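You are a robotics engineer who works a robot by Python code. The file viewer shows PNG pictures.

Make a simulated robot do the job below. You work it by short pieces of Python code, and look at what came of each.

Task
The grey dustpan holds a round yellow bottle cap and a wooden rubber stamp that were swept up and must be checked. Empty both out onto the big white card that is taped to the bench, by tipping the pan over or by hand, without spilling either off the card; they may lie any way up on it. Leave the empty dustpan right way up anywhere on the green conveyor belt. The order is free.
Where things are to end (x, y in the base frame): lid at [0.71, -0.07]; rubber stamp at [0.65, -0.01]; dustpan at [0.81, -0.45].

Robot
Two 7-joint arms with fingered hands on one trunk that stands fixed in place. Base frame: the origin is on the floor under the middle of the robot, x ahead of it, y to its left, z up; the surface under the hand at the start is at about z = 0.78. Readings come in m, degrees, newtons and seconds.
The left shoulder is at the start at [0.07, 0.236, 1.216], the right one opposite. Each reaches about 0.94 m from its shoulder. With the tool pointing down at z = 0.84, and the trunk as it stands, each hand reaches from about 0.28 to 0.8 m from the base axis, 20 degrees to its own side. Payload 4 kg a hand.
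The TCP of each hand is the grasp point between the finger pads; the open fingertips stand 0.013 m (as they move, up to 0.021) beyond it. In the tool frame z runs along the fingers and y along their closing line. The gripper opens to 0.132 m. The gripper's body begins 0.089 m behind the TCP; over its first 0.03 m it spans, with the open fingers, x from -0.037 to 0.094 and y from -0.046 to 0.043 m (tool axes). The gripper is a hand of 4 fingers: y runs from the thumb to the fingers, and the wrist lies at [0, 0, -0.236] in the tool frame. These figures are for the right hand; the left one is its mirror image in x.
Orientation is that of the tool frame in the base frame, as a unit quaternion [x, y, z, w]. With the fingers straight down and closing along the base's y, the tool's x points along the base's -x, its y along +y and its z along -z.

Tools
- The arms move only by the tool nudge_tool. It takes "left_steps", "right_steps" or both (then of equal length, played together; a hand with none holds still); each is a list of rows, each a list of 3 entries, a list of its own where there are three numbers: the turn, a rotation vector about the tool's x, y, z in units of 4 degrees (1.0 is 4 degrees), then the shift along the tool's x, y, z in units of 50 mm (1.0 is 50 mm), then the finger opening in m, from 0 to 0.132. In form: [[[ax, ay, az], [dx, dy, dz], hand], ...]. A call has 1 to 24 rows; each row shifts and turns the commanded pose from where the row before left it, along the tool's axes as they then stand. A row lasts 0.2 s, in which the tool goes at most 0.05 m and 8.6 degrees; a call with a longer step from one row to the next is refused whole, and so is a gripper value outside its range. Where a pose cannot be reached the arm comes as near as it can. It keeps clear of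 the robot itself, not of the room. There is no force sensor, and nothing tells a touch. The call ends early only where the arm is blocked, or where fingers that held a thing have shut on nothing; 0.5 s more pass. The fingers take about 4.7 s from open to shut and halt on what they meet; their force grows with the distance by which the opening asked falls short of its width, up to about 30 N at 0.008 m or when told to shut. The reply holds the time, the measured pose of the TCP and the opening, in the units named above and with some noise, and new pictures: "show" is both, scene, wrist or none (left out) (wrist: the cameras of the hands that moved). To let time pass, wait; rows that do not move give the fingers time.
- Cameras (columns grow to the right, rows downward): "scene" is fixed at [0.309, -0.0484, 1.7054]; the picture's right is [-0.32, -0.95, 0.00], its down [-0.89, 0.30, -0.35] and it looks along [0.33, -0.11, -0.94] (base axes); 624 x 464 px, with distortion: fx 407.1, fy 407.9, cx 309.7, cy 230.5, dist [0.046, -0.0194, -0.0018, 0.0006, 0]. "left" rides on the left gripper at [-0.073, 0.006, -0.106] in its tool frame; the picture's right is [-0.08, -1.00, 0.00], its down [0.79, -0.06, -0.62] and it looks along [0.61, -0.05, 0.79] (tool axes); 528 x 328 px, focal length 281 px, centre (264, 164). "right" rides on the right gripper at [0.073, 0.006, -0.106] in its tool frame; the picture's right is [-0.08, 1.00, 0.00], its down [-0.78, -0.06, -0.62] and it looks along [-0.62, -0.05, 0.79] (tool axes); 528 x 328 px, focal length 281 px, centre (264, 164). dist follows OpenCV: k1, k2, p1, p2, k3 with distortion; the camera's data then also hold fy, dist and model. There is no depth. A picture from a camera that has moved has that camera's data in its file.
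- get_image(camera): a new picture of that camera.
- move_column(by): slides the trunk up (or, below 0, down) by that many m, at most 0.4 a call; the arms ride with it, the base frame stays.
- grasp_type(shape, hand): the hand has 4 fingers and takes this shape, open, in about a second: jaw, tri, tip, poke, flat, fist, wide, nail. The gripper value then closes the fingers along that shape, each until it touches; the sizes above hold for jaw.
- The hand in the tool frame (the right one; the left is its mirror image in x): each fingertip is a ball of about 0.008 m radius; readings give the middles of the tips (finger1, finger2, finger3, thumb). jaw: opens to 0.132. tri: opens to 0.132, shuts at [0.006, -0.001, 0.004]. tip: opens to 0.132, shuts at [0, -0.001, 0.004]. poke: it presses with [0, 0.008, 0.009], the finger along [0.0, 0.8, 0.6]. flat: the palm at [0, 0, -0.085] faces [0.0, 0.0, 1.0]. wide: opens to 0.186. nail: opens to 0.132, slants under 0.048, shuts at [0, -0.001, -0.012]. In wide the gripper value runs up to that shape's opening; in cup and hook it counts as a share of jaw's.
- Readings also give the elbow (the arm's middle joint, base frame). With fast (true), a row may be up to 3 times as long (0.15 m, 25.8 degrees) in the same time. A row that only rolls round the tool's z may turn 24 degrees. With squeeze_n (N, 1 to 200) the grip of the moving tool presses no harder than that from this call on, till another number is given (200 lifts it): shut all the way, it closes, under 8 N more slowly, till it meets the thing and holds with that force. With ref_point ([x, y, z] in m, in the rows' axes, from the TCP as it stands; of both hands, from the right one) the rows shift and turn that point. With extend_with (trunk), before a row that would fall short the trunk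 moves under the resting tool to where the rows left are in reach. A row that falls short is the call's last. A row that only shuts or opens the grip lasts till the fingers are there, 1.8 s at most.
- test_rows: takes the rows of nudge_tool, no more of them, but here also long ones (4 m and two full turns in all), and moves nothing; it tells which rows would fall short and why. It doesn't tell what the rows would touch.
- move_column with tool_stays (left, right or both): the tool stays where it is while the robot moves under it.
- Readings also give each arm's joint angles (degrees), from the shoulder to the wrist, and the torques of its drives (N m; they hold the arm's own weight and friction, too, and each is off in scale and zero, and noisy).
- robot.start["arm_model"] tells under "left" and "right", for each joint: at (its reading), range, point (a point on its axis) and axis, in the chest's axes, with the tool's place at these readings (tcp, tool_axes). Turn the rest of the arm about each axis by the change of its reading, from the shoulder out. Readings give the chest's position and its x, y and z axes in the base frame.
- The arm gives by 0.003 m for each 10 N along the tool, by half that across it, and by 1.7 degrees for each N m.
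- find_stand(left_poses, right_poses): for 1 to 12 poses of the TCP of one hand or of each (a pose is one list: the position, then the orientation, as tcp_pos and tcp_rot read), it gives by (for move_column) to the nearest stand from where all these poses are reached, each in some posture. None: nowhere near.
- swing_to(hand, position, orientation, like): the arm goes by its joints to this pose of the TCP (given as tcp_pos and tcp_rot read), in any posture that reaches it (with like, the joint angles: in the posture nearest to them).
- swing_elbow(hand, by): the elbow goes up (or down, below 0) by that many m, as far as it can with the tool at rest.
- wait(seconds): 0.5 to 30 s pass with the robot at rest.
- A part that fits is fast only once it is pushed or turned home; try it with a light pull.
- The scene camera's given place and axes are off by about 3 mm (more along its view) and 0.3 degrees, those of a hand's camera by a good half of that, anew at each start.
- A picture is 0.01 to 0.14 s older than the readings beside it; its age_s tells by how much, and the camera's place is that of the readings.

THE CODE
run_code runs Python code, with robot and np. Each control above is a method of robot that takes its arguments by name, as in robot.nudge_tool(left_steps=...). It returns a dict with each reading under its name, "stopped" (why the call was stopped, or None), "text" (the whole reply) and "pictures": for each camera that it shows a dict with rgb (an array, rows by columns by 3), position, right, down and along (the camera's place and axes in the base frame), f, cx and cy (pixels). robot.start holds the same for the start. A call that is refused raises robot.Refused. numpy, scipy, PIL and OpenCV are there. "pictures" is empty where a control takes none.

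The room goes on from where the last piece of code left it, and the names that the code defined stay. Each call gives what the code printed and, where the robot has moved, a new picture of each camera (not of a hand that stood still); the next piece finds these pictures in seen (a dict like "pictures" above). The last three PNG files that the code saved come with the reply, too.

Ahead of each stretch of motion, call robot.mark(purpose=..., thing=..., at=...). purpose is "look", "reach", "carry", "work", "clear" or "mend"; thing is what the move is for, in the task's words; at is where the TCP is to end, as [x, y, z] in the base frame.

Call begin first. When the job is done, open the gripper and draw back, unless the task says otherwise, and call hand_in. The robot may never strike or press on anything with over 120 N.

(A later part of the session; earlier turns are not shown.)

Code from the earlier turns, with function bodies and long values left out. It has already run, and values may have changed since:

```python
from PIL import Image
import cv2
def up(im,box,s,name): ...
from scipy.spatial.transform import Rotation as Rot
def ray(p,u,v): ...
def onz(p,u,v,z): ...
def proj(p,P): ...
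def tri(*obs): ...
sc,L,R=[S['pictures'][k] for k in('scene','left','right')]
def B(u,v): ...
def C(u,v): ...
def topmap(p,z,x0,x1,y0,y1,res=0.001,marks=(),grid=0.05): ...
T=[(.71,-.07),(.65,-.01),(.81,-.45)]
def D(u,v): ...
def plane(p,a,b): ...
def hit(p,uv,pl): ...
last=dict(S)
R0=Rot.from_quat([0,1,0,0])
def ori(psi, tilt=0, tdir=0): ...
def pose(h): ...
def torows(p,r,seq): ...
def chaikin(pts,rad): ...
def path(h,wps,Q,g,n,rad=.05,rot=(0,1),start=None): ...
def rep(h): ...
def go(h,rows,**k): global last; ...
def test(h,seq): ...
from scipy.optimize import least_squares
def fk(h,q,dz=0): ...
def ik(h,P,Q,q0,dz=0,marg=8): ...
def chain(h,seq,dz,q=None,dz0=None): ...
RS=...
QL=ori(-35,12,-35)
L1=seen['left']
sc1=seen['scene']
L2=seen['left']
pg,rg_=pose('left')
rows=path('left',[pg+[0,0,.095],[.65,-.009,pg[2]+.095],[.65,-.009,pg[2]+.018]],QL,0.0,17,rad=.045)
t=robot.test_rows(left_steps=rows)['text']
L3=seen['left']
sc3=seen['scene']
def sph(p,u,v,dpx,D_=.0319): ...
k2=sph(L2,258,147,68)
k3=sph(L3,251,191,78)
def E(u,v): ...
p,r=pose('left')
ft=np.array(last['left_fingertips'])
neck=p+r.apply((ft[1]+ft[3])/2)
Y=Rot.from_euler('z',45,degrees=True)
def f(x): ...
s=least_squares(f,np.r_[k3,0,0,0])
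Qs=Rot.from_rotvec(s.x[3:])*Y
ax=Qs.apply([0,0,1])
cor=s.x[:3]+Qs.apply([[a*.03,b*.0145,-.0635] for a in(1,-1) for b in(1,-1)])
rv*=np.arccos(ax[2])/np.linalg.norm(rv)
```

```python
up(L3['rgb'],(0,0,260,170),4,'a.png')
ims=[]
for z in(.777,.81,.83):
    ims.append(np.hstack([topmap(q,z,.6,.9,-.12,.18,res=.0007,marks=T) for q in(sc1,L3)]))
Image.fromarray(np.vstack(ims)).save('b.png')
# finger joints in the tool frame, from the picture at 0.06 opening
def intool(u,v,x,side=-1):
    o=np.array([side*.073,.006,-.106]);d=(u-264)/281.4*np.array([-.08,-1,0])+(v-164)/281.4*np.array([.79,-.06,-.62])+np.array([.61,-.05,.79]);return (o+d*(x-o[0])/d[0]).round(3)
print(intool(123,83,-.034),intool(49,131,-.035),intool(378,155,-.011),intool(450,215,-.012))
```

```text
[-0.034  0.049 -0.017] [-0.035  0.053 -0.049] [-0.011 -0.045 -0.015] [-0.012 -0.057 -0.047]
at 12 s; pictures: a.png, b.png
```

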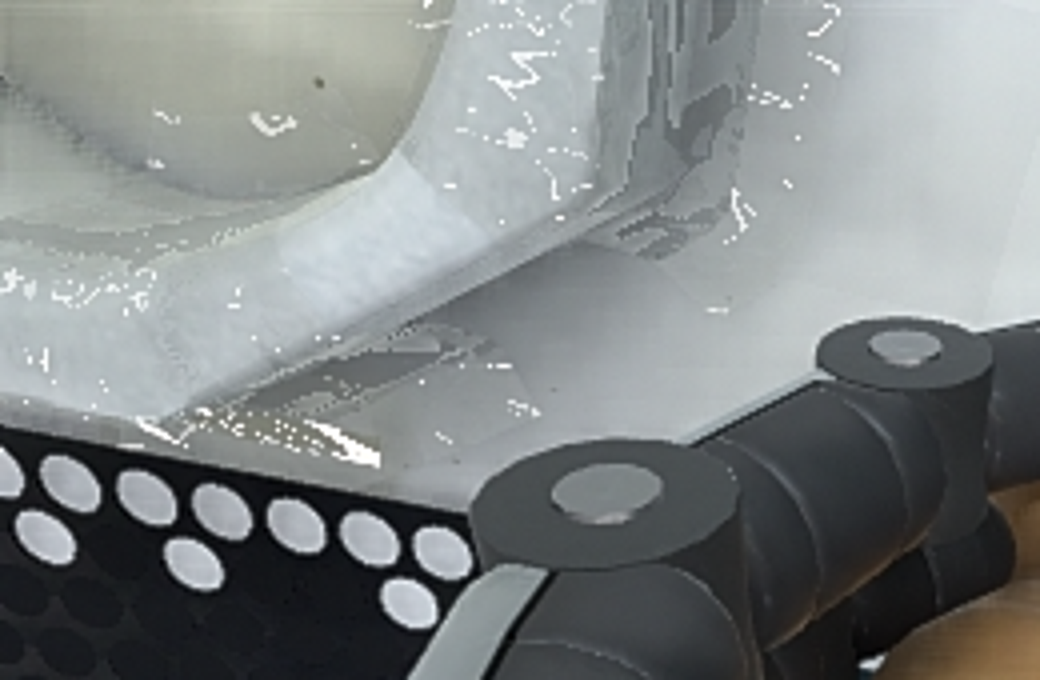

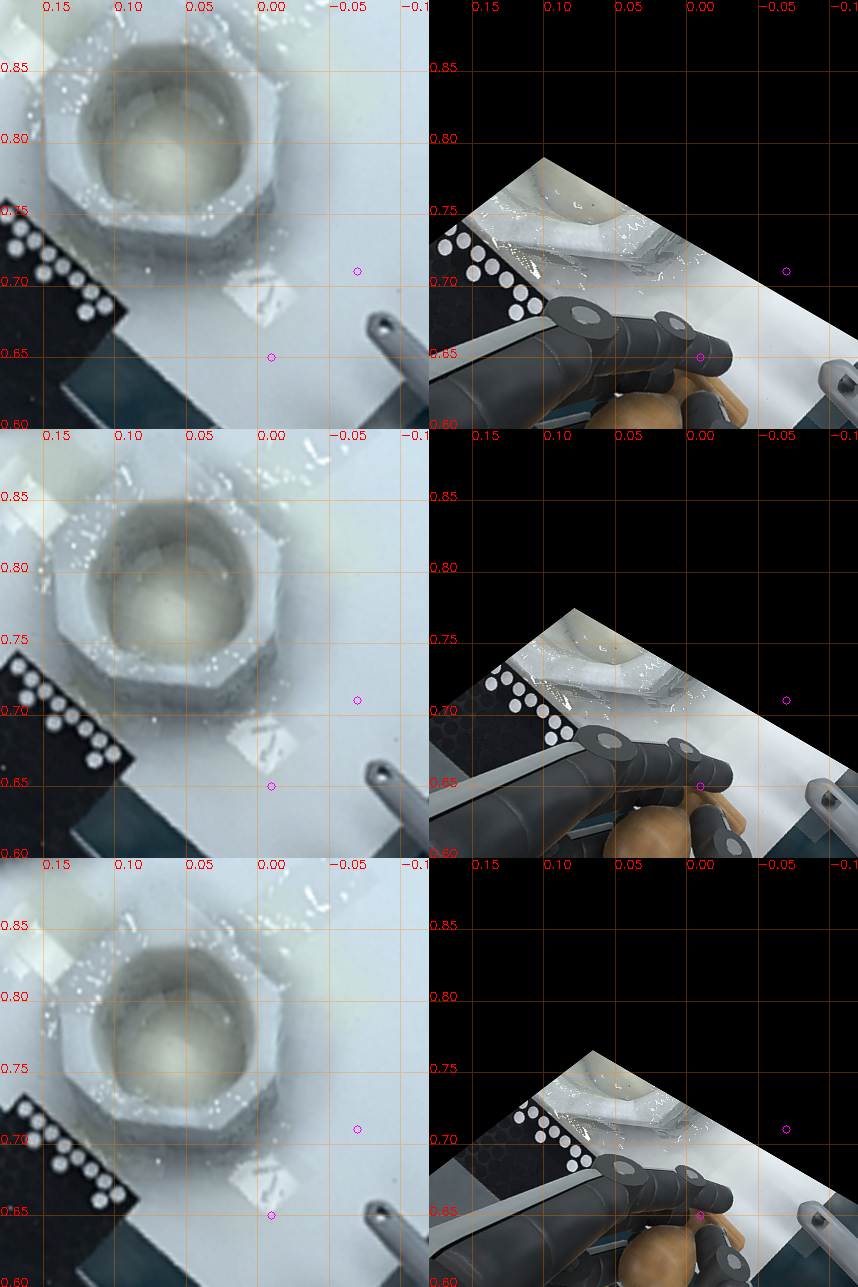

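```python
QL2=Rot.from_rotvec(rv)*r
robot.mark(purpose='carry',thing='rubber stamp',at=[.651,-.013,.8165])
go('left',path('left',[[.651,-.013,.8165]],QL2,0.0,6,rot=(0,.8)))
print(sph(L3,251,191,78))
```

```text
max step mm 11.1 deg 3.0
t 13.3 stopped None pos [ 0.6525 -0.0128  0.8182] rot [  5.7  -6.3 -35.5] w 0.0045
 tips [[-0.0228, -0.0024, 0.0032], [0.0001, 0.012, 0.0048], [0.0233, -0.0015, 0.0037], [0.0, -0.0115, 0.0009]] 
 q [96.9, -10.0, -129.9, 54.0, -59.0, 20.0, -145.9] tau [21.21, 0.68, 5.45, -4.3, 0.13, -0.13, 0.06] elbow [0.4064, 0.1533, 1.2373]
[6.43935331e-01 6.87897856e-05 8.85145324e-01]
at 13 s; pictures: scene, left
```

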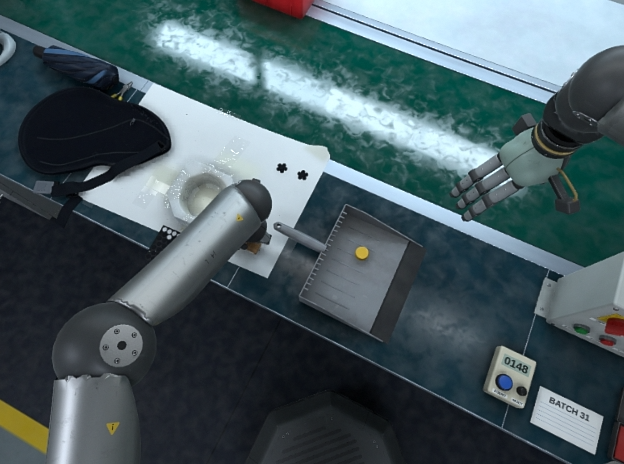

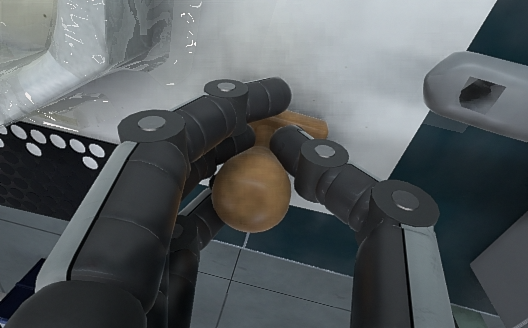

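```python
L4=seen['left']
robot.mark(purpose='clear',thing='rubber stamp',at=[.5,.25,1.05])
go('left',[[[0,0,0],[0,0,0],.06]])
```

```text
t 15.4 stopped None pos [ 0.6523 -0.0136  0.817 ] rot [  5.7  -6.3 -35.5] w 0.0609
 tips [[-0.0229, 0.0377, 0.0045], [0.0002, 0.0386, 0.0048], [0.0231, 0.0386, 0.0051], [0.0, -0.0412, 0.0039]] 
 q [96.8, -10.0, -129.9, 54.1, -58.9, 20.0, -145.9] tau [23.3, 1.56, 5.67, -4.67, 0.06, -0.33, 0.0] elbow [0.4061, 0.1508, 1.2359]
at 15 s; pictures: scene, left
```

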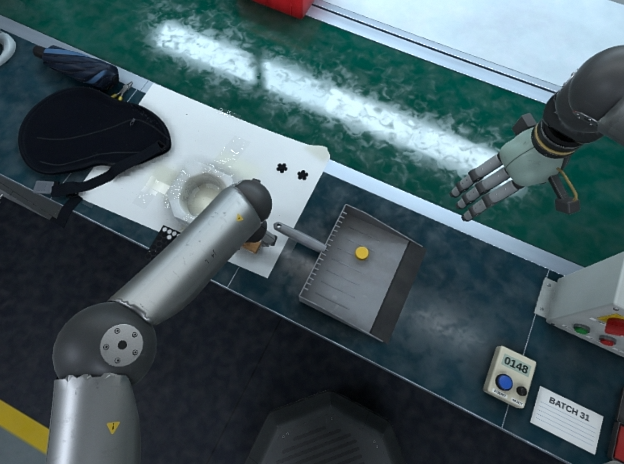

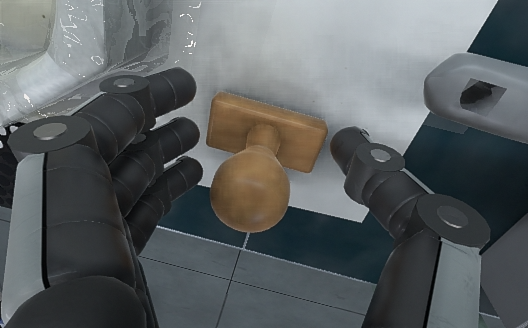

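```python
L5=seen['left'];p,r=pose('left')
print('knob',sph(L5,250.5,192,79),'hole',tri((L5,483,92),(L3,405,49)))
rows=path('left',[p+[-.004,-.002,.10],[.53,.22,1.0]],ori(-15),.06,12,rad=.05)
t=robot.test_rows(left_steps=rows)['text'];print(t)
robot.mark(purpose='clear',thing='rubber stamp',at=[.53,.22,1.0])
if t.startswith('every'): go('left',rows)
for A,Bp in(([.53,-.37,1.05],[.539,-.255,.9]),([.53,-.37,1.05],[.539,-.255,.92]),([.52,-.40,1.07],[.539,-.255,.9])):
    qa,e=ik('right',np.array(A),ori(0),np.array(last['right_joint angles']))
    q1,e=ik('right',np.array(Bp),ori(0),np.array([110,45,-120,97,-75,14,53.]))
    print(A,Bp,qa.round(0),q1.round(0))
    for t in np.linspace(0,1,9):
        p,r,pts=fk('right',qa+(q1-qa)*t);print('  ',p.round(3),np.degrees((r*R0.inv()).as_rotvec()).round(0),pts[3].round(2),pts[5].round(2))
```

```text
knob [ 0.64761705 -0.0074763   0.83959987] hole (array([ 0.6517, -0.0887,  0.8427]), [0.0007, 0.0007])
max step mm 41.9 deg 2.6
every row is in reach
left fingertips at the last pose, as now bent (base frame): [[0.561, 0.253, 0.994], [0.538, 0.259, 0.994], [0.516, 0.264, 0.994], [0.518, 0.182, 0.995]]
t 18.2 stopped None pos [0.5285 0.2231 0.9985] rot [ -0.1   0.1 -15.2] w 0.0601
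 tips [[-0.0229, 0.0377, 0.0045], [0.0002, 0.0386, 0.0048], [0.0231, 0.0386, 0.0051], [-0.0004, -0.0396, 0.0042]] 
 q [125.3, 36.8, -123.1, 104.6, -72.8, 24.2, -131.8] tau [18.32, -2.24, 9.0, -3.15, 0.07, -0.25, 0.04] elbow [0.3221, 0.4236, 1.369]
[0.53, -0.37, 1.05] [0.539, -0.255, 0.9] [-35. 140.  29.  99. -65.  36.  44.] [ 109.   42. -118.  100.  -72.   11.   56.]
   [ 0.53 -0.37  1.05] [ 0. -0.  0.] [ 0.25 -0.45  1.43] [ 0.53 -0.37  1.29]
   [ 0.488 -0.496  1.065] [  3.  -6. -19.] [ 0.16 -0.51  1.41] [ 0.46 -0.5   1.3 ]
   [ 0.438 -0.552  1.023] [ 10.  -7. -32.] [ 0.1  -0.55  1.36] [ 0.4  -0.58  1.25]
   [ 0.417 -0.536  0.952] [ 20.  -4. -39.] [ 0.08 -0.58  1.29] [ 0.37 -0.6   1.17]
   [ 0.431 -0.463  0.89 ] [ 28.   0. -38.] [ 0.1  -0.58  1.21] [ 0.4  -0.57  1.1 ]
   [ 0.459 -0.366  0.858] [ 31.   5. -31.] [ 0.16 -0.57  1.17] [ 0.45 -0.49  1.06]
   [ 0.484 -0.281  0.853] [ 28.   7. -19.] [ 0.23 -0.54  1.17] [ 0.49 -0.39  1.06]
   [ 0.506 -0.239  0.865] [17.  6. -8.] [ 0.3  -0.5   1.21] [ 0.52 -0.31  1.09]
   [ 0.539 -0.255  0.9  ] [0. 0. 0.] [ 0.34 -0.44  1.29] [ 0.54 -0.26  1.14]
[0.53, -0.37, 1.05] [0.539, -0.255, 0.92] [-35. 140.  29.  99. -65.  36.  44.] [ 111.   42. -118.  100.  -74.   13.   56.]
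   [ 0.53 -0.37  1.05] [ 0. -0.  0.] [ 0.25 -0.45  1.43] [ 0.53 -0.37  1.29]
   [ 0.487 -0.495  1.067] [  3.  -6. -19.] [ 0.16 -0.51  1.41] [ 0.46 -0.5   1.3 ]
   [ 0.437 -0.55   1.027] [ 11.  -7. -32.] [ 0.1  -0.55  1.36] [ 0.4  -0.58  1.26]
   [ 0.418 -0.533  0.958] [ 20.  -4. -39.] [ 0.08 -0.58  1.29] [ 0.37 -0.6   1.18]
   [ 0.433 -0.46   0.899] [ 29.   0. -38.] [ 0.1  -0.58  1.22] [ 0.4  -0.57  1.11]
   [ 0.461 -0.364  0.87 ] [ 32.   5. -30.] [ 0.16 -0.57  1.17] [ 0.45 -0.49  1.07]
   [ 0.486 -0.28   0.868] [ 28.   7. -19.] [ 0.23 -0.54  1.18] [ 0.5  -0.39  1.08]
   [ 0.507 -0.239  0.883] [17.  6. -8.] [ 0.3  -0.5   1.22] [ 0.53 -0.31  1.11]
   [ 0.539 -0.255  0.92 ] [0. 0. 0.] [ 0.34 -0.44  1.3 ] [ 0.54 -0.26  1.16]
[0.52, -0.4, 1.07] [0.539, -0.255, 0.9] [-30. 139.  23.  98. -66.  38.  39.] [ 109.   42. -118.  100.  -72.   11.   56.]
   [ 0.52 -0.4   1.07] [ 0. -0.  0.] [ 0.23 -0.45  1.44] [ 0.52 -0.4   1.31]
   [ 0.473 -0.512  1.074] [  4.  -5. -18.] [ 0.15 -0.51  1.42] [ 0.45 -0.52  1.31]
   [ 0.426 -0.558  1.024] [ 12.  -6. -31.] [ 0.09 -0.55  1.36] [ 0.39 -0.6   1.25]
   [ 0.412 -0.534  0.951] [ 21.  -4. -37.] [ 0.07 -0.58  1.28] [ 0.37 -0.61  1.17]
   [ 0.429 -0.46   0.89 ] [ 29.   1. -36.] [ 0.1  -0.58  1.21] [ 0.4  -0.57  1.1 ]
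   [ 0.458 -0.364  0.859] [ 32.   5. -29.] [ 0.16 -0.57  1.17] [ 0.45 -0.49  1.06]
   [ 0.483 -0.282  0.854] [ 28.   8. -18.] [ 0.24 -0.54  1.17] [ 0.49 -0.39  1.06]
   [ 0.506 -0.241  0.866] [17.  6. -8.] [ 0.3  -0.5   1.22] [ 0.52 -0.31  1.09]
   [ 0.539 -0.255  0.9  ] [0. 0. 0.] [ 0.34 -0.44  1.29] [ 0.54 -0.26  1.14]
at 18 s; pictures: scene, left
```

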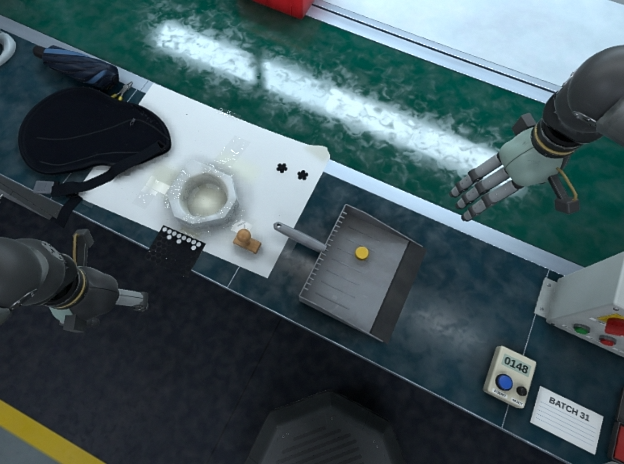

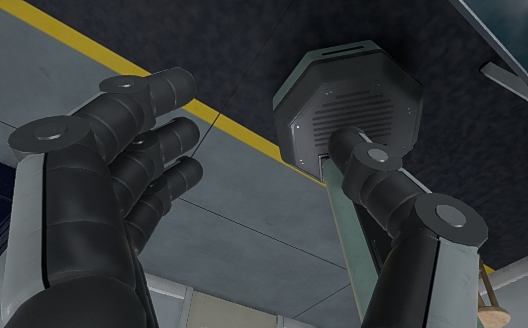

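```python
sc5=seen['scene']
for n,q in dict(L=L,L1=L1,L2=L2,L3=L3,L5=L5,now=seen['left'],sc=sc).items(): print(n,proj(q,[.25,-.68,.985]).round(0),proj(q,[.25,-.68,.45]).round(0))
acc=np.mean([robot.get_image(camera='scene')['pictures']['scene']['rgb'].astype(float) for i in range(4)],0)
up(np.clip(acc*2,0,255).astype('u1'),(400,200,624,440),4,'a.png')
e1=np.array([-.707,-.707,0]);e2=np.array([.707,-.707,0]);c0=np.array([.262,-.585,0])
def dbox(P,top=.99):
    d=P-c0;a,b=d@e1,d@e2
    return np.linalg.norm([max(0,-a,a-.2),max(0,-b,b-.115),max(0,P[2]-top)])
hp=np.array([[0,-.085,.013],[.033,.082,.013],[-.033,.082,.013],[0,-.08,-.045],[.094,-.02,-.089],[.094,.03,-.089],[.04,-.046,-.089]])
qa=np.array(last['right_joint angles'])
for Bp,psi in(([.539,-.255,.92],0),([.539,-.255,.95],0),([.539,-.255,.92],20)):
    q1,e=ik('right',np.array(Bp),ori(psi),np.array([115,42,-125,97,-72,14,53.-psi]));print(Bp,psi,q1.round(0))
    for t in np.linspace(0,1,11):
        p,r,pts=fk('right',qa+(q1-qa)*t);H=p+r.apply(hp)
        print('  ',p.round(3),'box',round(min(dbox(x) for x in H),3),'low',H[H[:,2].argmin()].round(3),'forearm',(pts[3]*.35+pts[4]*.65).round(3))
```

```text
L [733. 331.] [502. 140.]
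L1 [3122.  -63.] [544.  17.]
L2 [-18877.    -41.] [577.  29.]
L3 [6805.  561.] [688.  62.]
L5 [-2137.  -279.] [911.  43.]
now [1534.  251.] [683.  45.]
sc [664. 295.] [517. 331.]
[0.539, -0.255, 0.92] 0 [ 114.   40. -122.  101.  -71.   15.   58.]
   [ 0.491 -0.452  1.076] box 0.21 low [ 0.492 -0.537  1.063] forearm [ 0.372 -0.432  1.396]
   [ 0.452 -0.523  1.068] box 0.123 low [ 0.433 -0.604  1.048] forearm [ 0.316 -0.506  1.384]
   [ 0.418 -0.552  1.029] box 0.059 low [ 0.385 -0.626  0.998] forearm [ 0.272 -0.558  1.343]
   [ 0.404 -0.541  0.975] box 0.044 low [ 0.364 -0.606  0.934] forearm [ 0.252 -0.585  1.284]
   [ 0.411 -0.495  0.923] box 0.08 low [ 0.369 -0.553  0.875] forearm [ 0.26  -0.587  1.225]
   [ 0.432 -0.427  0.887] box 0.142 low [ 0.392 -0.482  0.834] forearm [ 0.292 -0.564  1.178]
   [ 0.456 -0.352  0.869] box 0.212 low [ 0.421 -0.408  0.815] forearm [ 0.338 -0.524  1.153]
   [ 0.476 -0.287  0.867] box 0.278 low [ 0.448 -0.349  0.814] forearm [ 0.385 -0.471  1.154]
   [ 0.492 -0.244  0.874] box 0.329 low [ 0.475 -0.314  0.828] forearm [ 0.424 -0.414  1.176]
   [ 0.511 -0.232  0.889] box 0.356 low [ 0.504 -0.312  0.856] forearm [ 0.448 -0.359  1.214]
   [ 0.539 -0.255  0.92 ] box 0.36 low [ 0.539 -0.34   0.907] forearm [ 0.457 -0.312  1.261]
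[0.539, -0.255, 0.95] 0 [ 117.   41. -121.  101.  -73.   17.   57.]
   [ 0.491 -0.452  1.076] box 0.21 low [ 0.492 -0.537  1.063] forearm [ 0.372 -0.432  1.396]
   [ 0.451 -0.522  1.07 ] box 0.124 low [ 0.432 -0.603  1.05 ] forearm [ 0.315 -0.505  1.385]
   [ 0.418 -0.55   1.034] box 0.061 low [ 0.386 -0.623  1.003] forearm [ 0.27  -0.557  1.345]
   [ 0.404 -0.538  0.982] box 0.047 low [ 0.366 -0.602  0.941] forearm [ 0.251 -0.585  1.289]
   [ 0.413 -0.491  0.934] box 0.084 low [ 0.372 -0.548  0.884] forearm [ 0.26  -0.586  1.23 ]
   [ 0.435 -0.423  0.901] box 0.146 low [ 0.396 -0.477  0.847] forearm [ 0.293 -0.564  1.186]
   [ 0.459 -0.349  0.887] box 0.215 low [ 0.425 -0.405  0.831] forearm [ 0.34  -0.524  1.164]
   [ 0.479 -0.284  0.888] box 0.281 low [ 0.453 -0.346  0.834] forearm [ 0.387 -0.471  1.169]
   [ 0.495 -0.243  0.898] box 0.331 low [ 0.479 -0.313  0.851] forearm [ 0.424 -0.413  1.195]
   [ 0.513 -0.232  0.916] box 0.356 low [ 0.507 -0.311  0.883] forearm [ 0.447 -0.358  1.236]
   [ 0.539 -0.255  0.95 ] box 0.363 low [ 0.539 -0.34   0.937] forearm [ 0.453 -0.311  1.285]
[0.539, -0.255, 0.92] 20 [ 114.   40. -122.  101.  -71.   15.   38.]
   [ 0.491 -0.452  1.076] box 0.21 low [ 0.492 -0.537  1.063] forearm [ 0.372 -0.432  1.396]
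   [ 0.452 -0.523  1.068] box 0.125 low [ 0.435 -0.605  1.048] forearm [ 0.316 -0.506  1.384]
   [ 0.418 -0.552  1.029] box 0.062 low [ 0.391 -0.628  0.999] forearm [ 0.272 -0.558  1.343]
   [ 0.404 -0.541  0.975] box 0.046 low [ 0.372 -0.61   0.934] forearm [ 0.252 -0.585  1.284]
   [ 0.411 -0.495  0.923] box 0.08 low [ 0.38  -0.558  0.874] forearm [ 0.26  -0.587  1.225]
   [ 0.432 -0.427  0.887] box 0.139 low [ 0.405 -0.487  0.832] forearm [ 0.292 -0.564  1.178]
   [ 0.456 -0.352  0.869] box 0.208 low [ 0.437 -0.413  0.812] forearm [ 0.338 -0.524  1.153]
   [ 0.476 -0.287  0.867] box 0.268 low [ 0.468 -0.352  0.811] forearm [ 0.385 -0.471  1.154]
   [ 0.492 -0.244  0.874] box 0.311 low [ 0.498 -0.315  0.825] forearm [ 0.424 -0.414  1.176]
   [ 0.511 -0.232  0.889] box 0.335 low [ 0.53  -0.309  0.855] forearm [ 0.448 -0.359  1.214]
   [ 0.539 -0.255  0.92 ] box 0.341 low [ 0.568 -0.335  0.907] forearm [ 0.457 -0.312  1.261]
at 18 s; pictures: a.png
```

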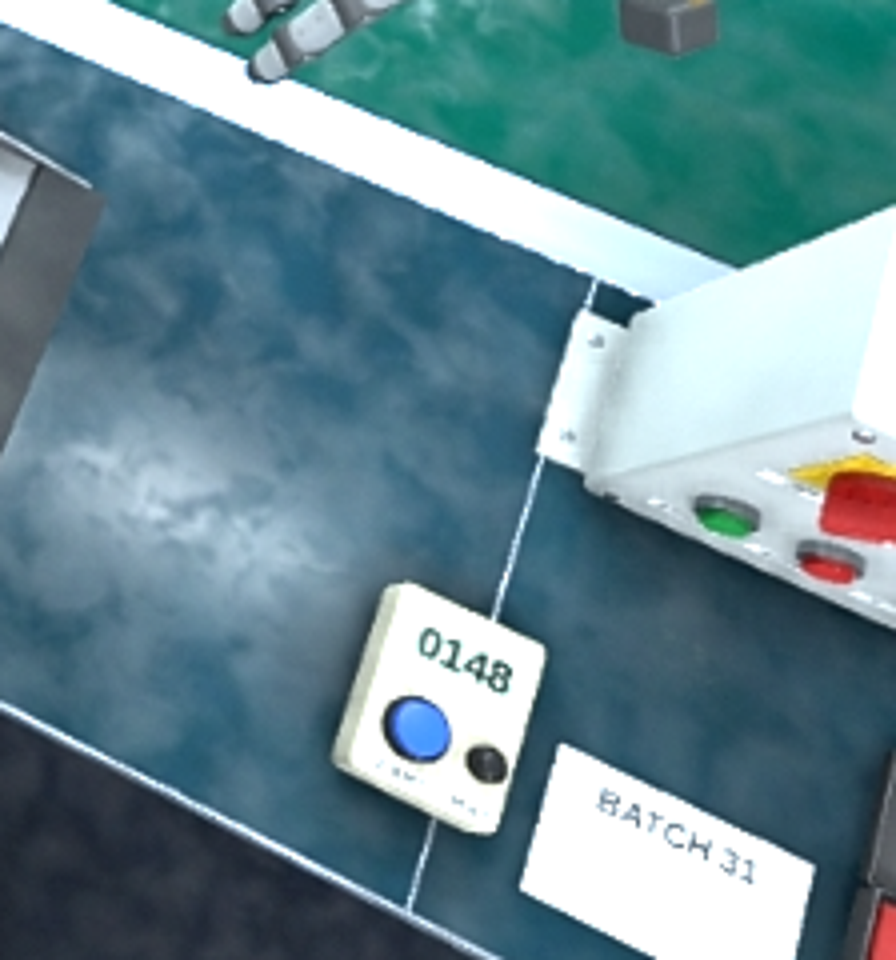

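```python
for Bp,seed in(([.539,-.255,.92],[130,35,-145,100,-60,24,60]),([.535,-.255,.93],[135,35,-146,100,-55,28,65]),([.539,-.255,.91],[130,35,-145,100,-60,24,60])):
    q1,e=ik('right',np.array(Bp),ori(0),np.array(seed,float));print(Bp,q1.round(0))
    o=[]
    for t in np.linspace(0,1,41):
        p,r,pts=fk('right',qa+(q1-qa)*t);H=p+r.apply(hp);o.append([min(dbox(x) for x in H),H[:,2].min(),p[2]-Bp[2]])
    print(np.min(o,0).round(3),pts[3].round(3))
```

```text
[0.539, -0.255, 0.92] [ 124.   34. -139.  103.  -56.   21.   63.]
[ 0.052  0.804 -0.055] [ 0.332 -0.412  1.363]
[0.535, -0.255, 0.93] [ 126.   34. -140.  104.  -57.   22.   63.]
[ 0.054  0.812 -0.056] [ 0.327 -0.413  1.371]
[0.539, -0.255, 0.91] [ 123.   34. -139.  103.  -56.   20.   63.]
[ 0.051  0.798 -0.052] [ 0.336 -0.412  1.357]
at 18 s; pictures: none, as the robot has not moved
```

```python
best=None
for z in(.94,.93,.92,.91):
  for tl in(0,10):
    Bp=[.535,-.27,z];Q=ori(0,tl,90)
    q1,e=ik('right',np.array(Bp),Q,np.array([110,42,-120,100,-70,12,56.]))
    o=[]
    for t in np.linspace(0,1,41):
        p,r,pts=fk('right',qa+(q1-qa)*t);H=p+r.apply(hp);o.append([min(dbox(x) for x in H),H[:,2].min(),p[2]-Bp[2]])
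    m=np.min(o,0);print(z,tl,q1.round(0),m.round(3))
    if best is None and m[2]>-.046 and m[1]>.80 and m[0]>.04: best=(Bp,Q,q1)
print(best)
if best:
    robot.mark(purpose='reach',thing='yellow bottle cap',at=[.539,-.255,.792])
    try:
        last=robot.swing_to(hand='right',position=best[0],orientation=best[1].as_quat().tolist(),like=best[2].tolist());rep('right')
    except robot.Refused as e: print('refused',e)
```

```text
0.94 0 [ 115.   43. -120.  101.  -75.   15.   55.] [ 0.042  0.827 -0.059]
0.94 10 [ 114.   50. -118.  101.  -70.   19.   50.] [ 0.044  0.837 -0.046]
0.93 0 [ 114.   43. -120.  101.  -74.   14.   55.] [ 0.041  0.821 -0.056]
0.93 10 [ 112.   50. -118.  101.  -69.   18.   50.] [ 0.042  0.83  -0.043]
0.92 0 [ 113.   43. -120.  101.  -73.   13.   55.] [ 0.039  0.815 -0.053]
0.92 10 [ 111.   50. -119.  101.  -68.   18.   50.] [ 0.041  0.824 -0.04 ]
0.91 0 [ 112.   43. -121.  101.  -72.   12.   55.] [ 0.038  0.809 -0.05 ]
0.91 10 [ 110.   50. -119.  100.  -67.   17.   50.] [ 0.04   0.817 -0.037]
([0.535, -0.27, 0.94], Rotation.from_matrix(array([[-1.00000000e+00, -9.30256832e-19,  1.06328842e-17],
                            [ 9.30256832e-19,  9.84807753e-01,  1.73648178e-01],
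                            [-1.06328842e-17,  1.73648178e-01, -9.84807753e-01]])), array([ 113.5014398 ,   50.23038083, -118.10555386,  100.78045179,
        -69.89210733,   19.25782926,   50.44354794]))
t 24.5 stopped None pos [ 0.5354 -0.2696  0.9396] rot [10.1  0.2  0. ] w 0.1318
 tips [[0.0232, 0.0741, 0.0045], [0.0003, 0.0743, 0.0052], [-0.0222, 0.0739, 0.0048], [-0.0005, -0.0747, 0.0034]] 
 q [113.9, 50.3, -118.3, 101.5, -69.7, 19.4, 51.1] tau [12.37, -3.7, 8.57, -1.49, 0.14, 0.01, -0.2] elbow [0.2967, -0.4858, 1.3]
at 24 s; pictures: scene, right
```

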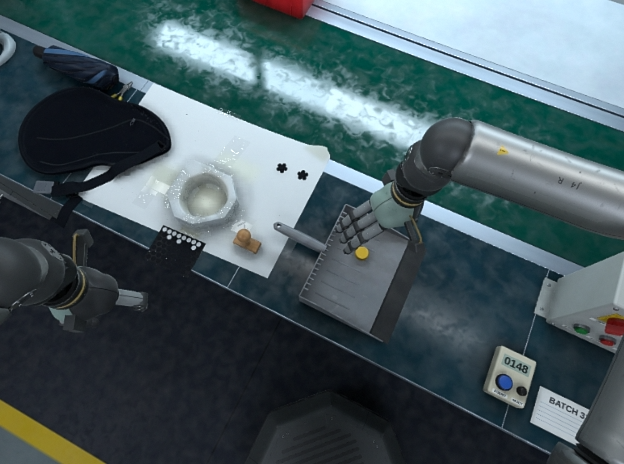

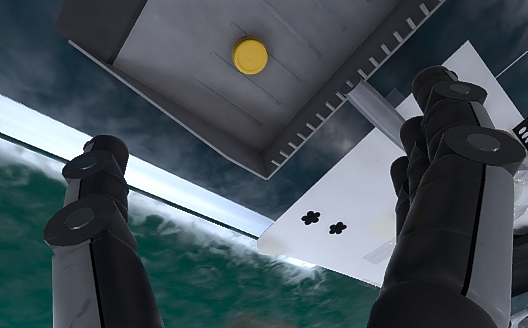

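```python
R1=seen['right']
up(R1['rgb'],(210,15,290,95),11,'a.png')
def ymask(p,c,w):
    im=p['rgb'].astype(float);u,v=int(c[0]),int(c[1]);u0,v0=max(0,u-w),max(0,v-w)
    s=im[v0:v+w,u0:u+w];s=cv2.resize(s,None,fx=8,fy=8,interpolation=cv2.INTER_CUBIC)
    y=((s[...,0]+s[...,1])/2-s[...,2])/(s.sum(-1)/3+5)
    m=(y>.35).astype('u1');cs,_=cv2.findContours(m,cv2.RETR_EXTERNAL,cv2.CHAIN_APPROX_NONE)
    c=max(cs,key=cv2.contourArea)[:,0];return (c+.5)/8-.5+[u0,v0]
ang=np.linspace(0,2*np.pi,24,endpoint=False);DIR=np.c_[np.cos(ang),np.sin(ang)]
th=np.linspace(0,2*np.pi,60,endpoint=False)
def fitcap(ps,x0,wts=None,prior=None):
    sup=[(ymask(p,proj(p,x0[:3]),int(.03*p['f']/((np.array(x0[:3])-p['position'])@p['along'])))@DIR.T).max(0) for p in ps]
    def f(x):
        P=[[x[0]+x[3]*np.cos(a),x[1]+x[3]*np.sin(a),z] for a in th for z in(x[2],x[2]-x[4])]
        r=[(np.array([proj(p,q) for q in P])@DIR.T).max(0)-s for p,s in zip(ps,sup)]
        return np.r_[np.concatenate(r),[] if prior is None else (x-x0)*prior]
    s=least_squares(f,x0,x_scale=.001);return s.x.round(4),s.fun.std().round(2)
x0=np.array([.539,-.255,.791,.0155,.012])
print(fitcap([R,R1,L],x0));print(fitcap([R,R1],x0));print(fitcap([R,R1,L,sc],x0))
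print('lip',tri((R1,55,29),(R,*D(60,98))),'lip inner',tri((R1,112,67),(R,*D(186,216))))
print('flower',tri((R1,310.5,218),(sc,281.6,167.6)),tri((R1,338,228),(sc,302.5,174.7)))
test('right',[(P,Q,.05) for P,Q in RS])
```

```text
(array([ 0.5387, -0.2554,  0.7919,  0.0157,  0.0115]), np.float64(0.29))
(array([ 0.5385, -0.2553,  0.7917,  0.0158,  0.0107]), np.float64(0.17))
(array([ 0.5387, -0.2553,  0.7917,  0.0157,  0.0114]), np.float64(0.34))
lip (array([ 0.5007, -0.4076,  0.7762]), [0.0002, 0.0002]) lip inner (array([ 0.532 , -0.3745,  0.7834]), [0.0015, 0.0015])
flower (array([ 0.8664, -0.1582,  0.7046]), [0.0088, 0.0088]) (array([ 0.7499, -0.1758,  0.836 ]), [0.0047, 0.0047])
every row is in reach
right fingertips at the last pose, as now bent (base frame): [[0.689, -0.44, 0.825], [0.673, -0.424, 0.821], [0.657, -0.408, 0.817], [0.779, -0.318, 0.823]]
at 24 s; pictures: scene, a.png
```

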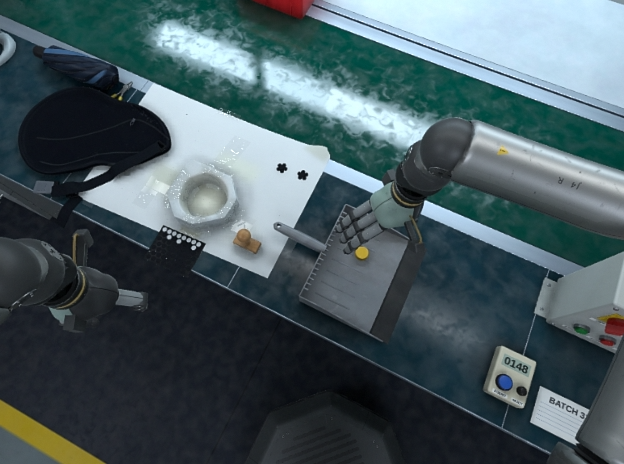

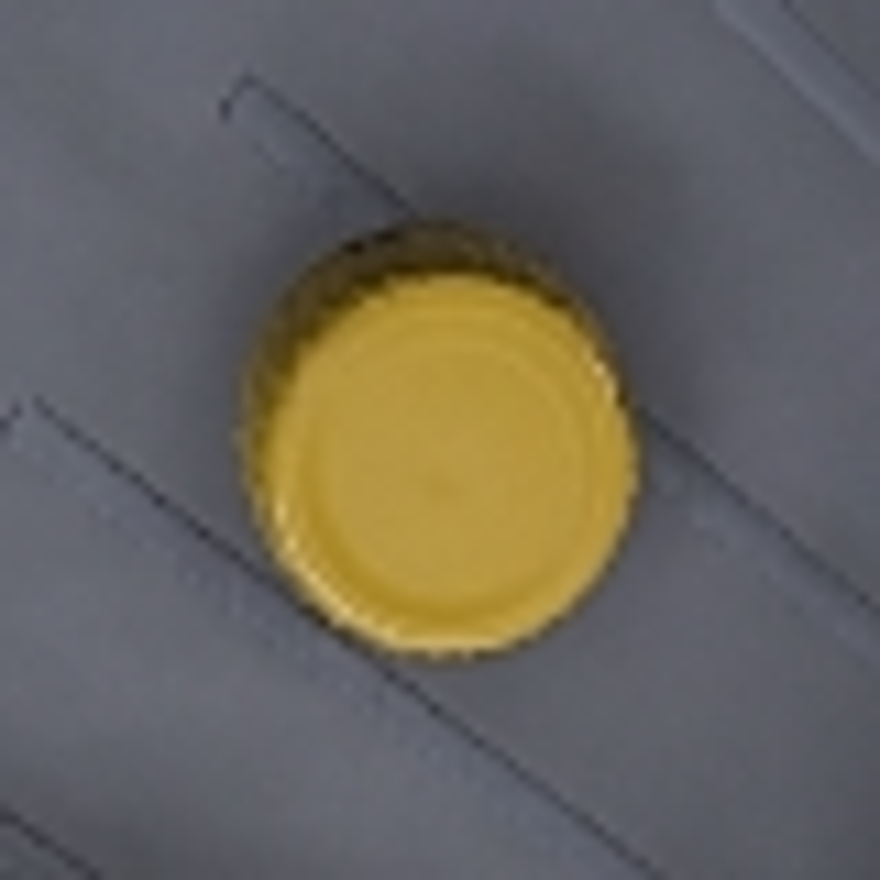

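```python
for tl in(2,4,6,8):
    print(tl);test('right',[([.539,-.255,.88],ori(33),.03),([.72,-.072,.88],ori(33,tl,25),.03),([.72,-.072,.792],ori(33,tl,25),.03)])
QC=ori(33,2,123)
capxy=np.array([.5386,-.2553])
gC=np.r_[capxy,.7882]-QC.apply([0,-.0005,.0045])
robot.mark(purpose='reach',thing='yellow bottle cap',at=gC.round(3).tolist())
go('right',path('right',[gC+[0,0,.08],gC+[0,0,.028]],QC,.046,13,rot=(0,.7)))
```

```text
2
right hand would fall short: row 3 (row 3: joint 3 at its end (1 is at the shoulder); short by 0.043 m and 0.0 degrees; another posture of the arm reaches the last pose; with extend_with the robot looks for a place from which the rows are in reach)
right fingertips at the last pose, as now bent (base frame): [[0.661, -0.023, 0.786], [0.68, -0.011, 0.787], [0.699, 0.002, 0.788], [0.761, -0.136, 0.79]]
4
every row is in reach
right fingertips at the last pose, as now bent (base frame): [[0.661, -0.023, 0.785], [0.68, -0.01, 0.787], [0.7, 0.002, 0.788], [0.761, -0.136, 0.79]]
6
every row is in reach
right fingertips at the last pose, as now bent (base frame): [[0.661, -0.023, 0.784], [0.681, -0.01, 0.787], [0.7, 0.002, 0.789], [0.761, -0.135, 0.79]]
8
every row is in reach
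right fingertips at the last pose, as now bent (base frame): [[0.662, -0.023, 0.783], [0.681, -0.01, 0.786], [0.7, 0.002, 0.789], [0.762, -0.135, 0.791]]
max step mm 12.8 deg 5.2
t 27.3 stopped None pos [ 0.538  -0.2548  0.8218] rot [ 1.6  0.6 33. ] w 0.0455
 tips [[0.0229, 0.0299, 0.0052], [0.0001, 0.0307, 0.0049], [-0.0229, 0.0292, 0.005], [0.0002, -0.032, 0.003]] 
 q [103.8, 39.1, -126.1, 96.9, -60.9, 8.9, 23.5] tau [13.55, -1.57, 7.47, -0.95, -0.11, -0.02, -0.21] elbow [0.3505, -0.4354, 1.2656]
at 27 s; pictures: scene, right
```

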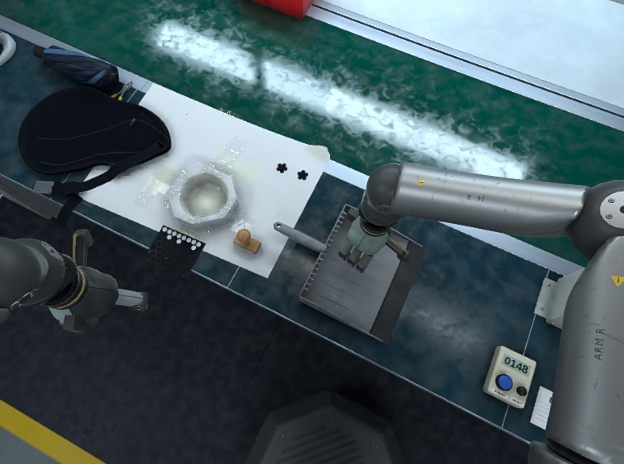

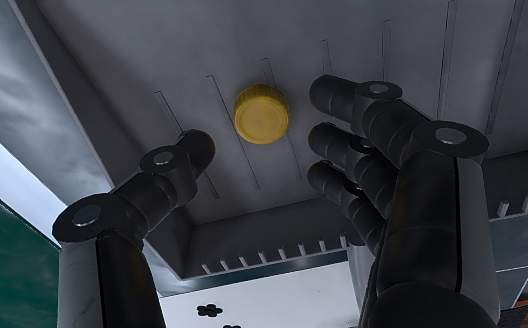

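```python
R2=seen['right'];p,r=pose('right')
print(fitcap([R,R1,R2],x0),fitcap([R1,R2],x0),fitcap([L,R,R1,R2],x0))
im=cv2.resize(np.clip(R2['rgb'][50:210,140:400]*1.8,0,255).astype('u1'),None,fx=4,fy=4,interpolation=cv2.INTER_CUBIC)
for t in last['right_fingertips']:
    P=p+r.apply(t);uv=proj(R2,P);cv2.circle(im,(int((uv[0]-140+.5)*4),int((uv[1]-50+.5)*4)),int(4*.008*281.4/((P-R2['position'])@R2['along'])),(255,0,0),1)
for z in(.7917,.780):
    for a in th:
        uv=proj(R2,[capxy[0]+.0156*np.cos(a),capxy[1]+.0156*np.sin(a),z]);cv2.circle(im,(int((uv[0]-140+.5)*4),int((uv[1]-50+.5)*4)),1,(0,0,255),1)
Image.fromarray(im).save('a.png')
def F(u,v): return (210+(u+.5)/11-.5,15+(v+.5)/11-.5)
print('rib',tri((R1,*F(245,75)),(R2,267.5,58),(R,*D(615,98))),tri((R1,*F(30,398)),(R2,212.5,75),(R,*D(507,195))))
```

```text
(array([ 0.5381, -0.2564,  0.7966,  0.0153,  0.0116]), np.float64(0.86)) (array([ 0.5373, -0.2568,  0.7986,  0.0151,  0.0107]), np.float64(0.86)) (array([ 0.5395, -0.2555,  0.7934,  0.0155,  0.0123]), np.float64(0.89))
rib (array([ 0.5104, -0.267 ,  0.7844]), [0.0009, 0.0015, 0.0007]) (array([ 0.5331, -0.2878,  0.78  ]), [0.001, 0.0015, 0.0007])
at 27 s; pictures: a.png
```

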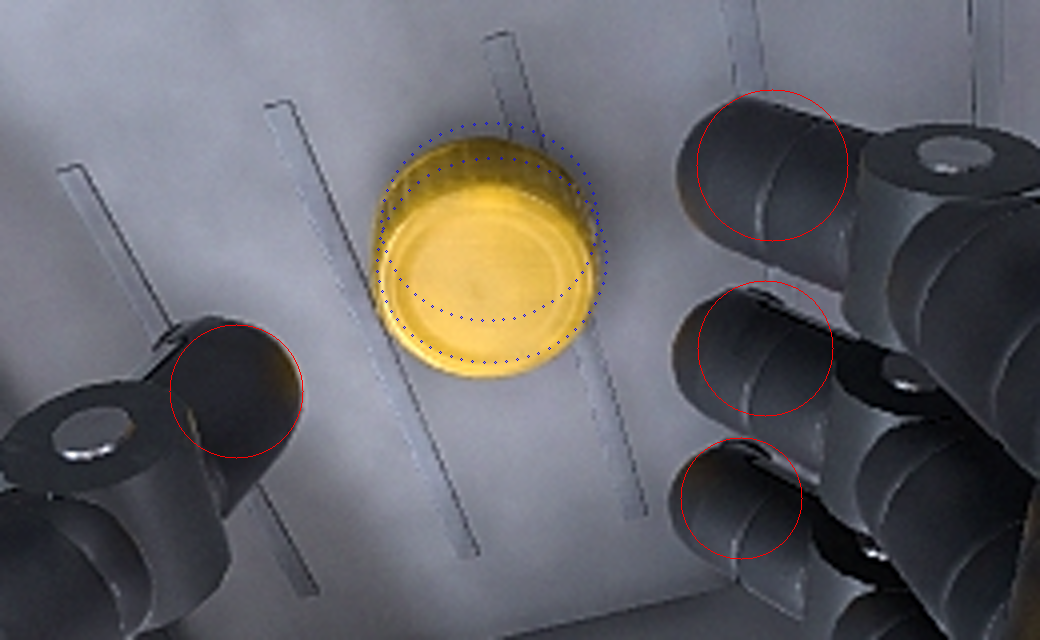

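```python
def avgpic(cam,n=8):
    rs=[robot.get_image(camera=cam) for i in range(n)];ps=[x['pictures'][cam] for x in rs]
    o=dict(ps[0])
    for k in('position','right','down','along'):
        a=np.array([q[k] for q in ps]);o[k]=a.mean(0);print(k,o[k].round(4),a.std(0).round(4))
    o['rgb']=np.mean([q['rgb'] for q in ps],0).astype('u1');return o,rs
R2a,rs=avgpic('right');print({k:R2[k] for k in('position','along')});print(rs[0]['text'][:500])
print('from tcp',p+r.apply([.073,.006,-.106]),r.apply([-.6155,-.048,.787]))
print(fitcap([R,R1,R2a],x0),fitcap([L,R,R1,R2a],x0),fitcap([R2a],x0,prior=np.array([0,0,1e4,0,0])))
```

```text
position [ 0.4751 -0.2938  0.9288] [0. 0. 0.]
right [-0.4776  0.8781  0.0311] [0. 0. 0.]
down [0.701  0.3594 0.616 ] [0. 0. 0.]
along [ 0.5297  0.316  -0.7871] [0. 0. 0.]
{'position': array([ 0.4751, -0.2938,  0.9288]), 'along': array([ 0.5297,  0.316 , -0.7871])}
taken
from tcp [ 0.47536566 -0.29206555  0.92805073] [ 0.5285641   0.31381375 -0.78908439]
(array([ 0.5381, -0.2564,  0.7966,  0.0153,  0.0116]), np.float64(0.86)) (array([ 0.5395, -0.2554,  0.7934,  0.0155,  0.0122]), np.float64(0.88)) (array([ 0.5415, -0.2549,  0.791 ,  0.0158,  0.0124]), np.float64(0.15))
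at 27 s; pictures: none, as the robot has not moved
```

```python
gC=np.array([.5403,-.2546,.7882])-QC.apply([0,-.001,.0045])
robot.mark(purpose='reach',thing='yellow bottle cap',at=gC.round(3).tolist())
go('right',path('right',[gC],QC,.046,4)+[[[0,0,0],[0,0,0],0.0]],squeeze_n=6);print(gC)
```

```text
max step mm 10.1 deg 0.1
t 30.8 stopped None pos [ 0.5442 -0.2561  0.7966] rot [ 1.3  0.  32.6] w 0.0242
 tips [[0.0235, 0.0068, 0.0052], [0.0001, 0.0185, 0.0051], [-0.0229, 0.0048, 0.0039], [0.0, -0.0274, 0.0019]] 
 q [100.6, 37.9, -126.4, 94.2, -58.9, 7.1, 22.6] tau [8.66, -2.44, 5.14, 0.47, 1.35, 0.64, -0.28] elbow [0.3562, -0.4298, 1.2507]
[ 0.53984123 -0.25389355  0.79273216]
at 31 s; pictures: scene, right
```

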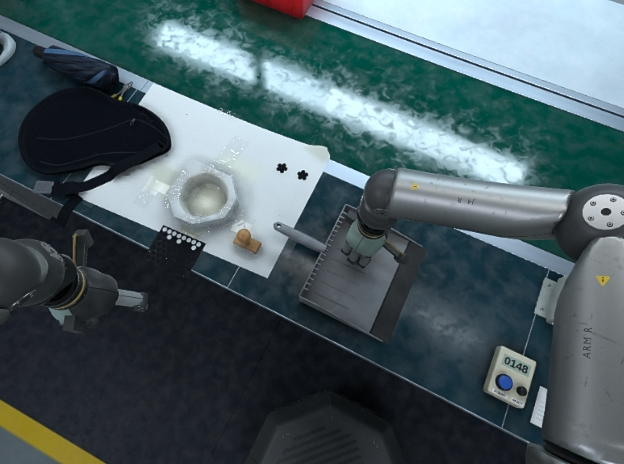

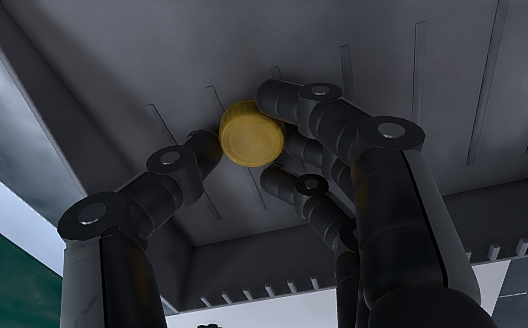

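```python
R3=seen['right'];pc,rc=pose('right')
robot.mark(purpose='carry',thing='yellow bottle cap',at=[.72,-.072,.793])
rows=torows(pc,rc,[(pc+[0,0,z],rc,0.) for z in(.005,.013,.027,.044,.055)])
go('right',rows)
R4=seen['right'];p,r=pose('right')
Image.fromarray(np.vstack([cv2.resize(np.clip(q['rgb'][70:210,160:360]*2.,0,255).astype('u1'),None,fx=4,fy=4,interpolation=cv2.INTER_CUBIC) for q in(R3,R4)])).save('a.png')
```

```text
t 32.2 stopped None pos [ 0.5403 -0.2568  0.848 ] rot [ 2.2  0.3 33. ] w 0.0219
 tips [[0.0235, 0.0068, 0.0052], [-0.0001, 0.0195, 0.0052], [-0.0233, 0.0043, 0.0035], [-0.0002, -0.0256, 0.0028]] 
 q [107.0, 40.0, -125.8, 98.1, -62.6, 11.2, 23.6] tau [13.17, -2.28, 7.6, -1.56, -0.28, 0.05, -0.25] elbow [0.347, -0.4394, 1.2797]
at 32 s; pictures: scene, right, a.png
```

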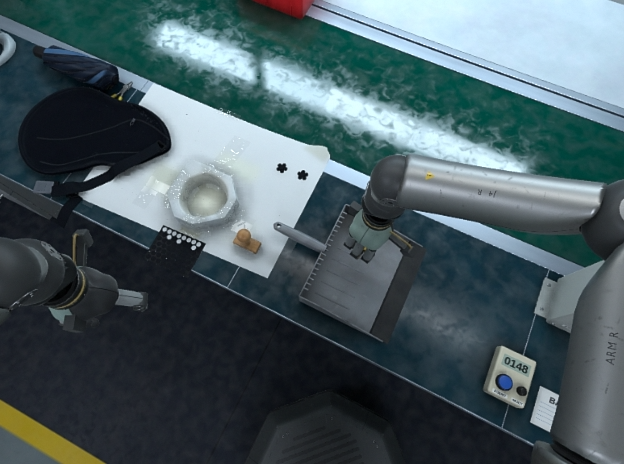

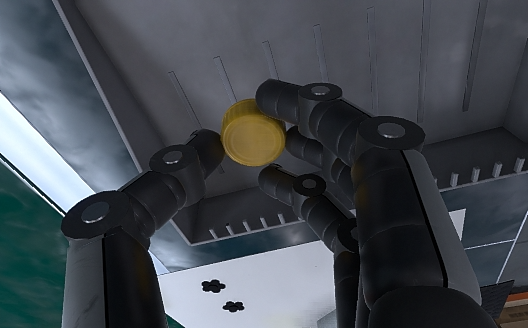

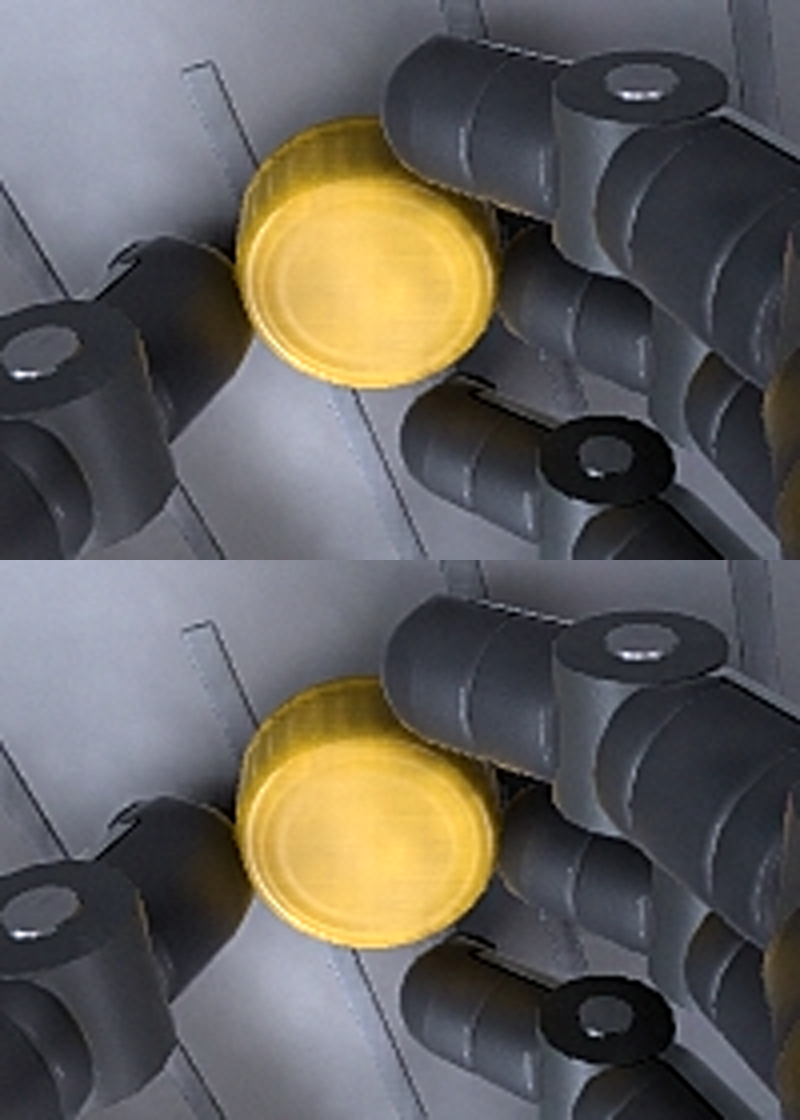

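```python
R4=seen['right'];p,r=pose('right')
c,_=fitcap([R4],np.array([p[0],p[1],p[2]-.004,.0156,.012]),prior=np.array([0,0,0,1e5,0]));print('cap in hand',c,c[:3]-p)
QP=ori(0,5,25)*R0.inv()*QC
rows=path('right',[[.545,-.252,.888],[.719,-.071,.888],[.719,-.071,.81]],QP,0.,16,rad=.035,rot=(.1,.65))
t=robot.test_rows(right_steps=rows)['text'];print(t)
if t.startswith('every'): go('right',rows)
```

```text
cap in hand [ 0.5384 -0.2643  0.8494  0.0156  0.0068] [-0.0019 -0.0075  0.0014]
max step mm 30.1 deg 0.7
every row is in reach
right fingertips at the last pose, as now bent (base frame): [[0.697, -0.076, 0.802], [0.71, -0.053, 0.804], [0.737, -0.054, 0.806], [0.734, -0.091, 0.805]]
t 36.4 stopped None pos [ 0.7214 -0.0696  0.8086] rot [ 2.4 -4.1 33. ] w 0.0216
 tips [[0.0235, 0.0068, 0.0052], [-0.0001, 0.0195, 0.0052], [-0.0233, 0.0043, 0.0035], [-0.0002, -0.0256, 0.0028]] 
 q [88.2, -9.3, -138.0, 25.2, -56.5, 40.9, 16.7] tau [16.9, -1.05, 2.01, -4.86, 0.16, 0.03, -0.2] elbow [0.4111, -0.159, 1.1833]
at 36 s; pictures: scene, right
```

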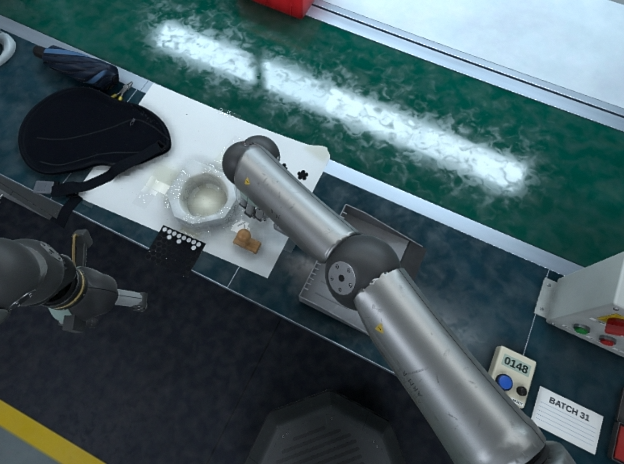

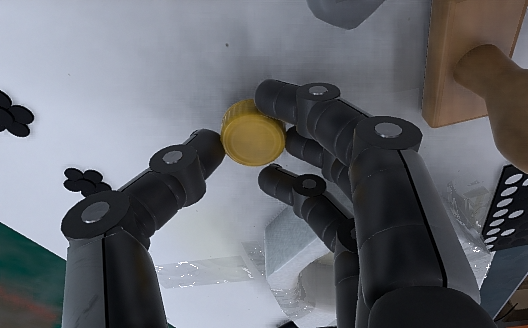

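```python
R5=seen['right'];p,r=pose('right')
rows=path('right',[[.7185,-.0698,.7938]],r,0.,4)
t=robot.test_rows(right_steps=rows)['text'];print(t)
if t.startswith('every'):
    go('right',rows)
    if last['right_tcp_pos'][2]<.7975:
        robot.mark(purpose='clear',thing='yellow bottle cap',at=[.715,-.073,.89])
        go('right',[[[0,0,0],[0,0,0],.046]])
```

```text
max step mm 5.2 deg 0.0
every row is in reach
right fingertips at the last pose, as now bent (base frame): [[0.694, -0.076, 0.787], [0.707, -0.054, 0.789], [0.734, -0.054, 0.792], [0.731, -0.091, 0.79]]
t 37.4 stopped None pos [ 0.7162 -0.0688  0.7968] rot [ 2.6 -4.1 33. ] w 0.0214
 tips [[0.0224, 0.0069, 0.0036], [0.0011, 0.0184, 0.0043], [-0.0233, 0.0043, 0.0035], [-0.0002, -0.0256, 0.0028]] 
 q [87.1, -9.0, -137.1, 25.5, -56.0, 39.3, 16.8] tau [15.17, -0.42, 1.24, -3.96, -0.37, -0.1, -0.19] elbow [0.407, -0.1611, 1.1764]
t 39.2 stopped None pos [ 0.7147 -0.0695  0.7963] rot [ 2.6 -4.  33.1] w 0.051
 tips [[0.0234, 0.0382, 0.0047], [-0.0004, 0.0309, 0.0052], [-0.0233, 0.0305, 0.0049], [-0.0006, -0.0353, 0.0029]] 
 q [87.0, -9.1, -137.4, 25.3, -55.9, 39.8, 16.9] tau [15.34, -0.65, 1.74, -4.32, 0.19, -0.39, -0.18] elbow [0.407, -0.1611, 1.1764]
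at 39 s; pictures: scene, right
```

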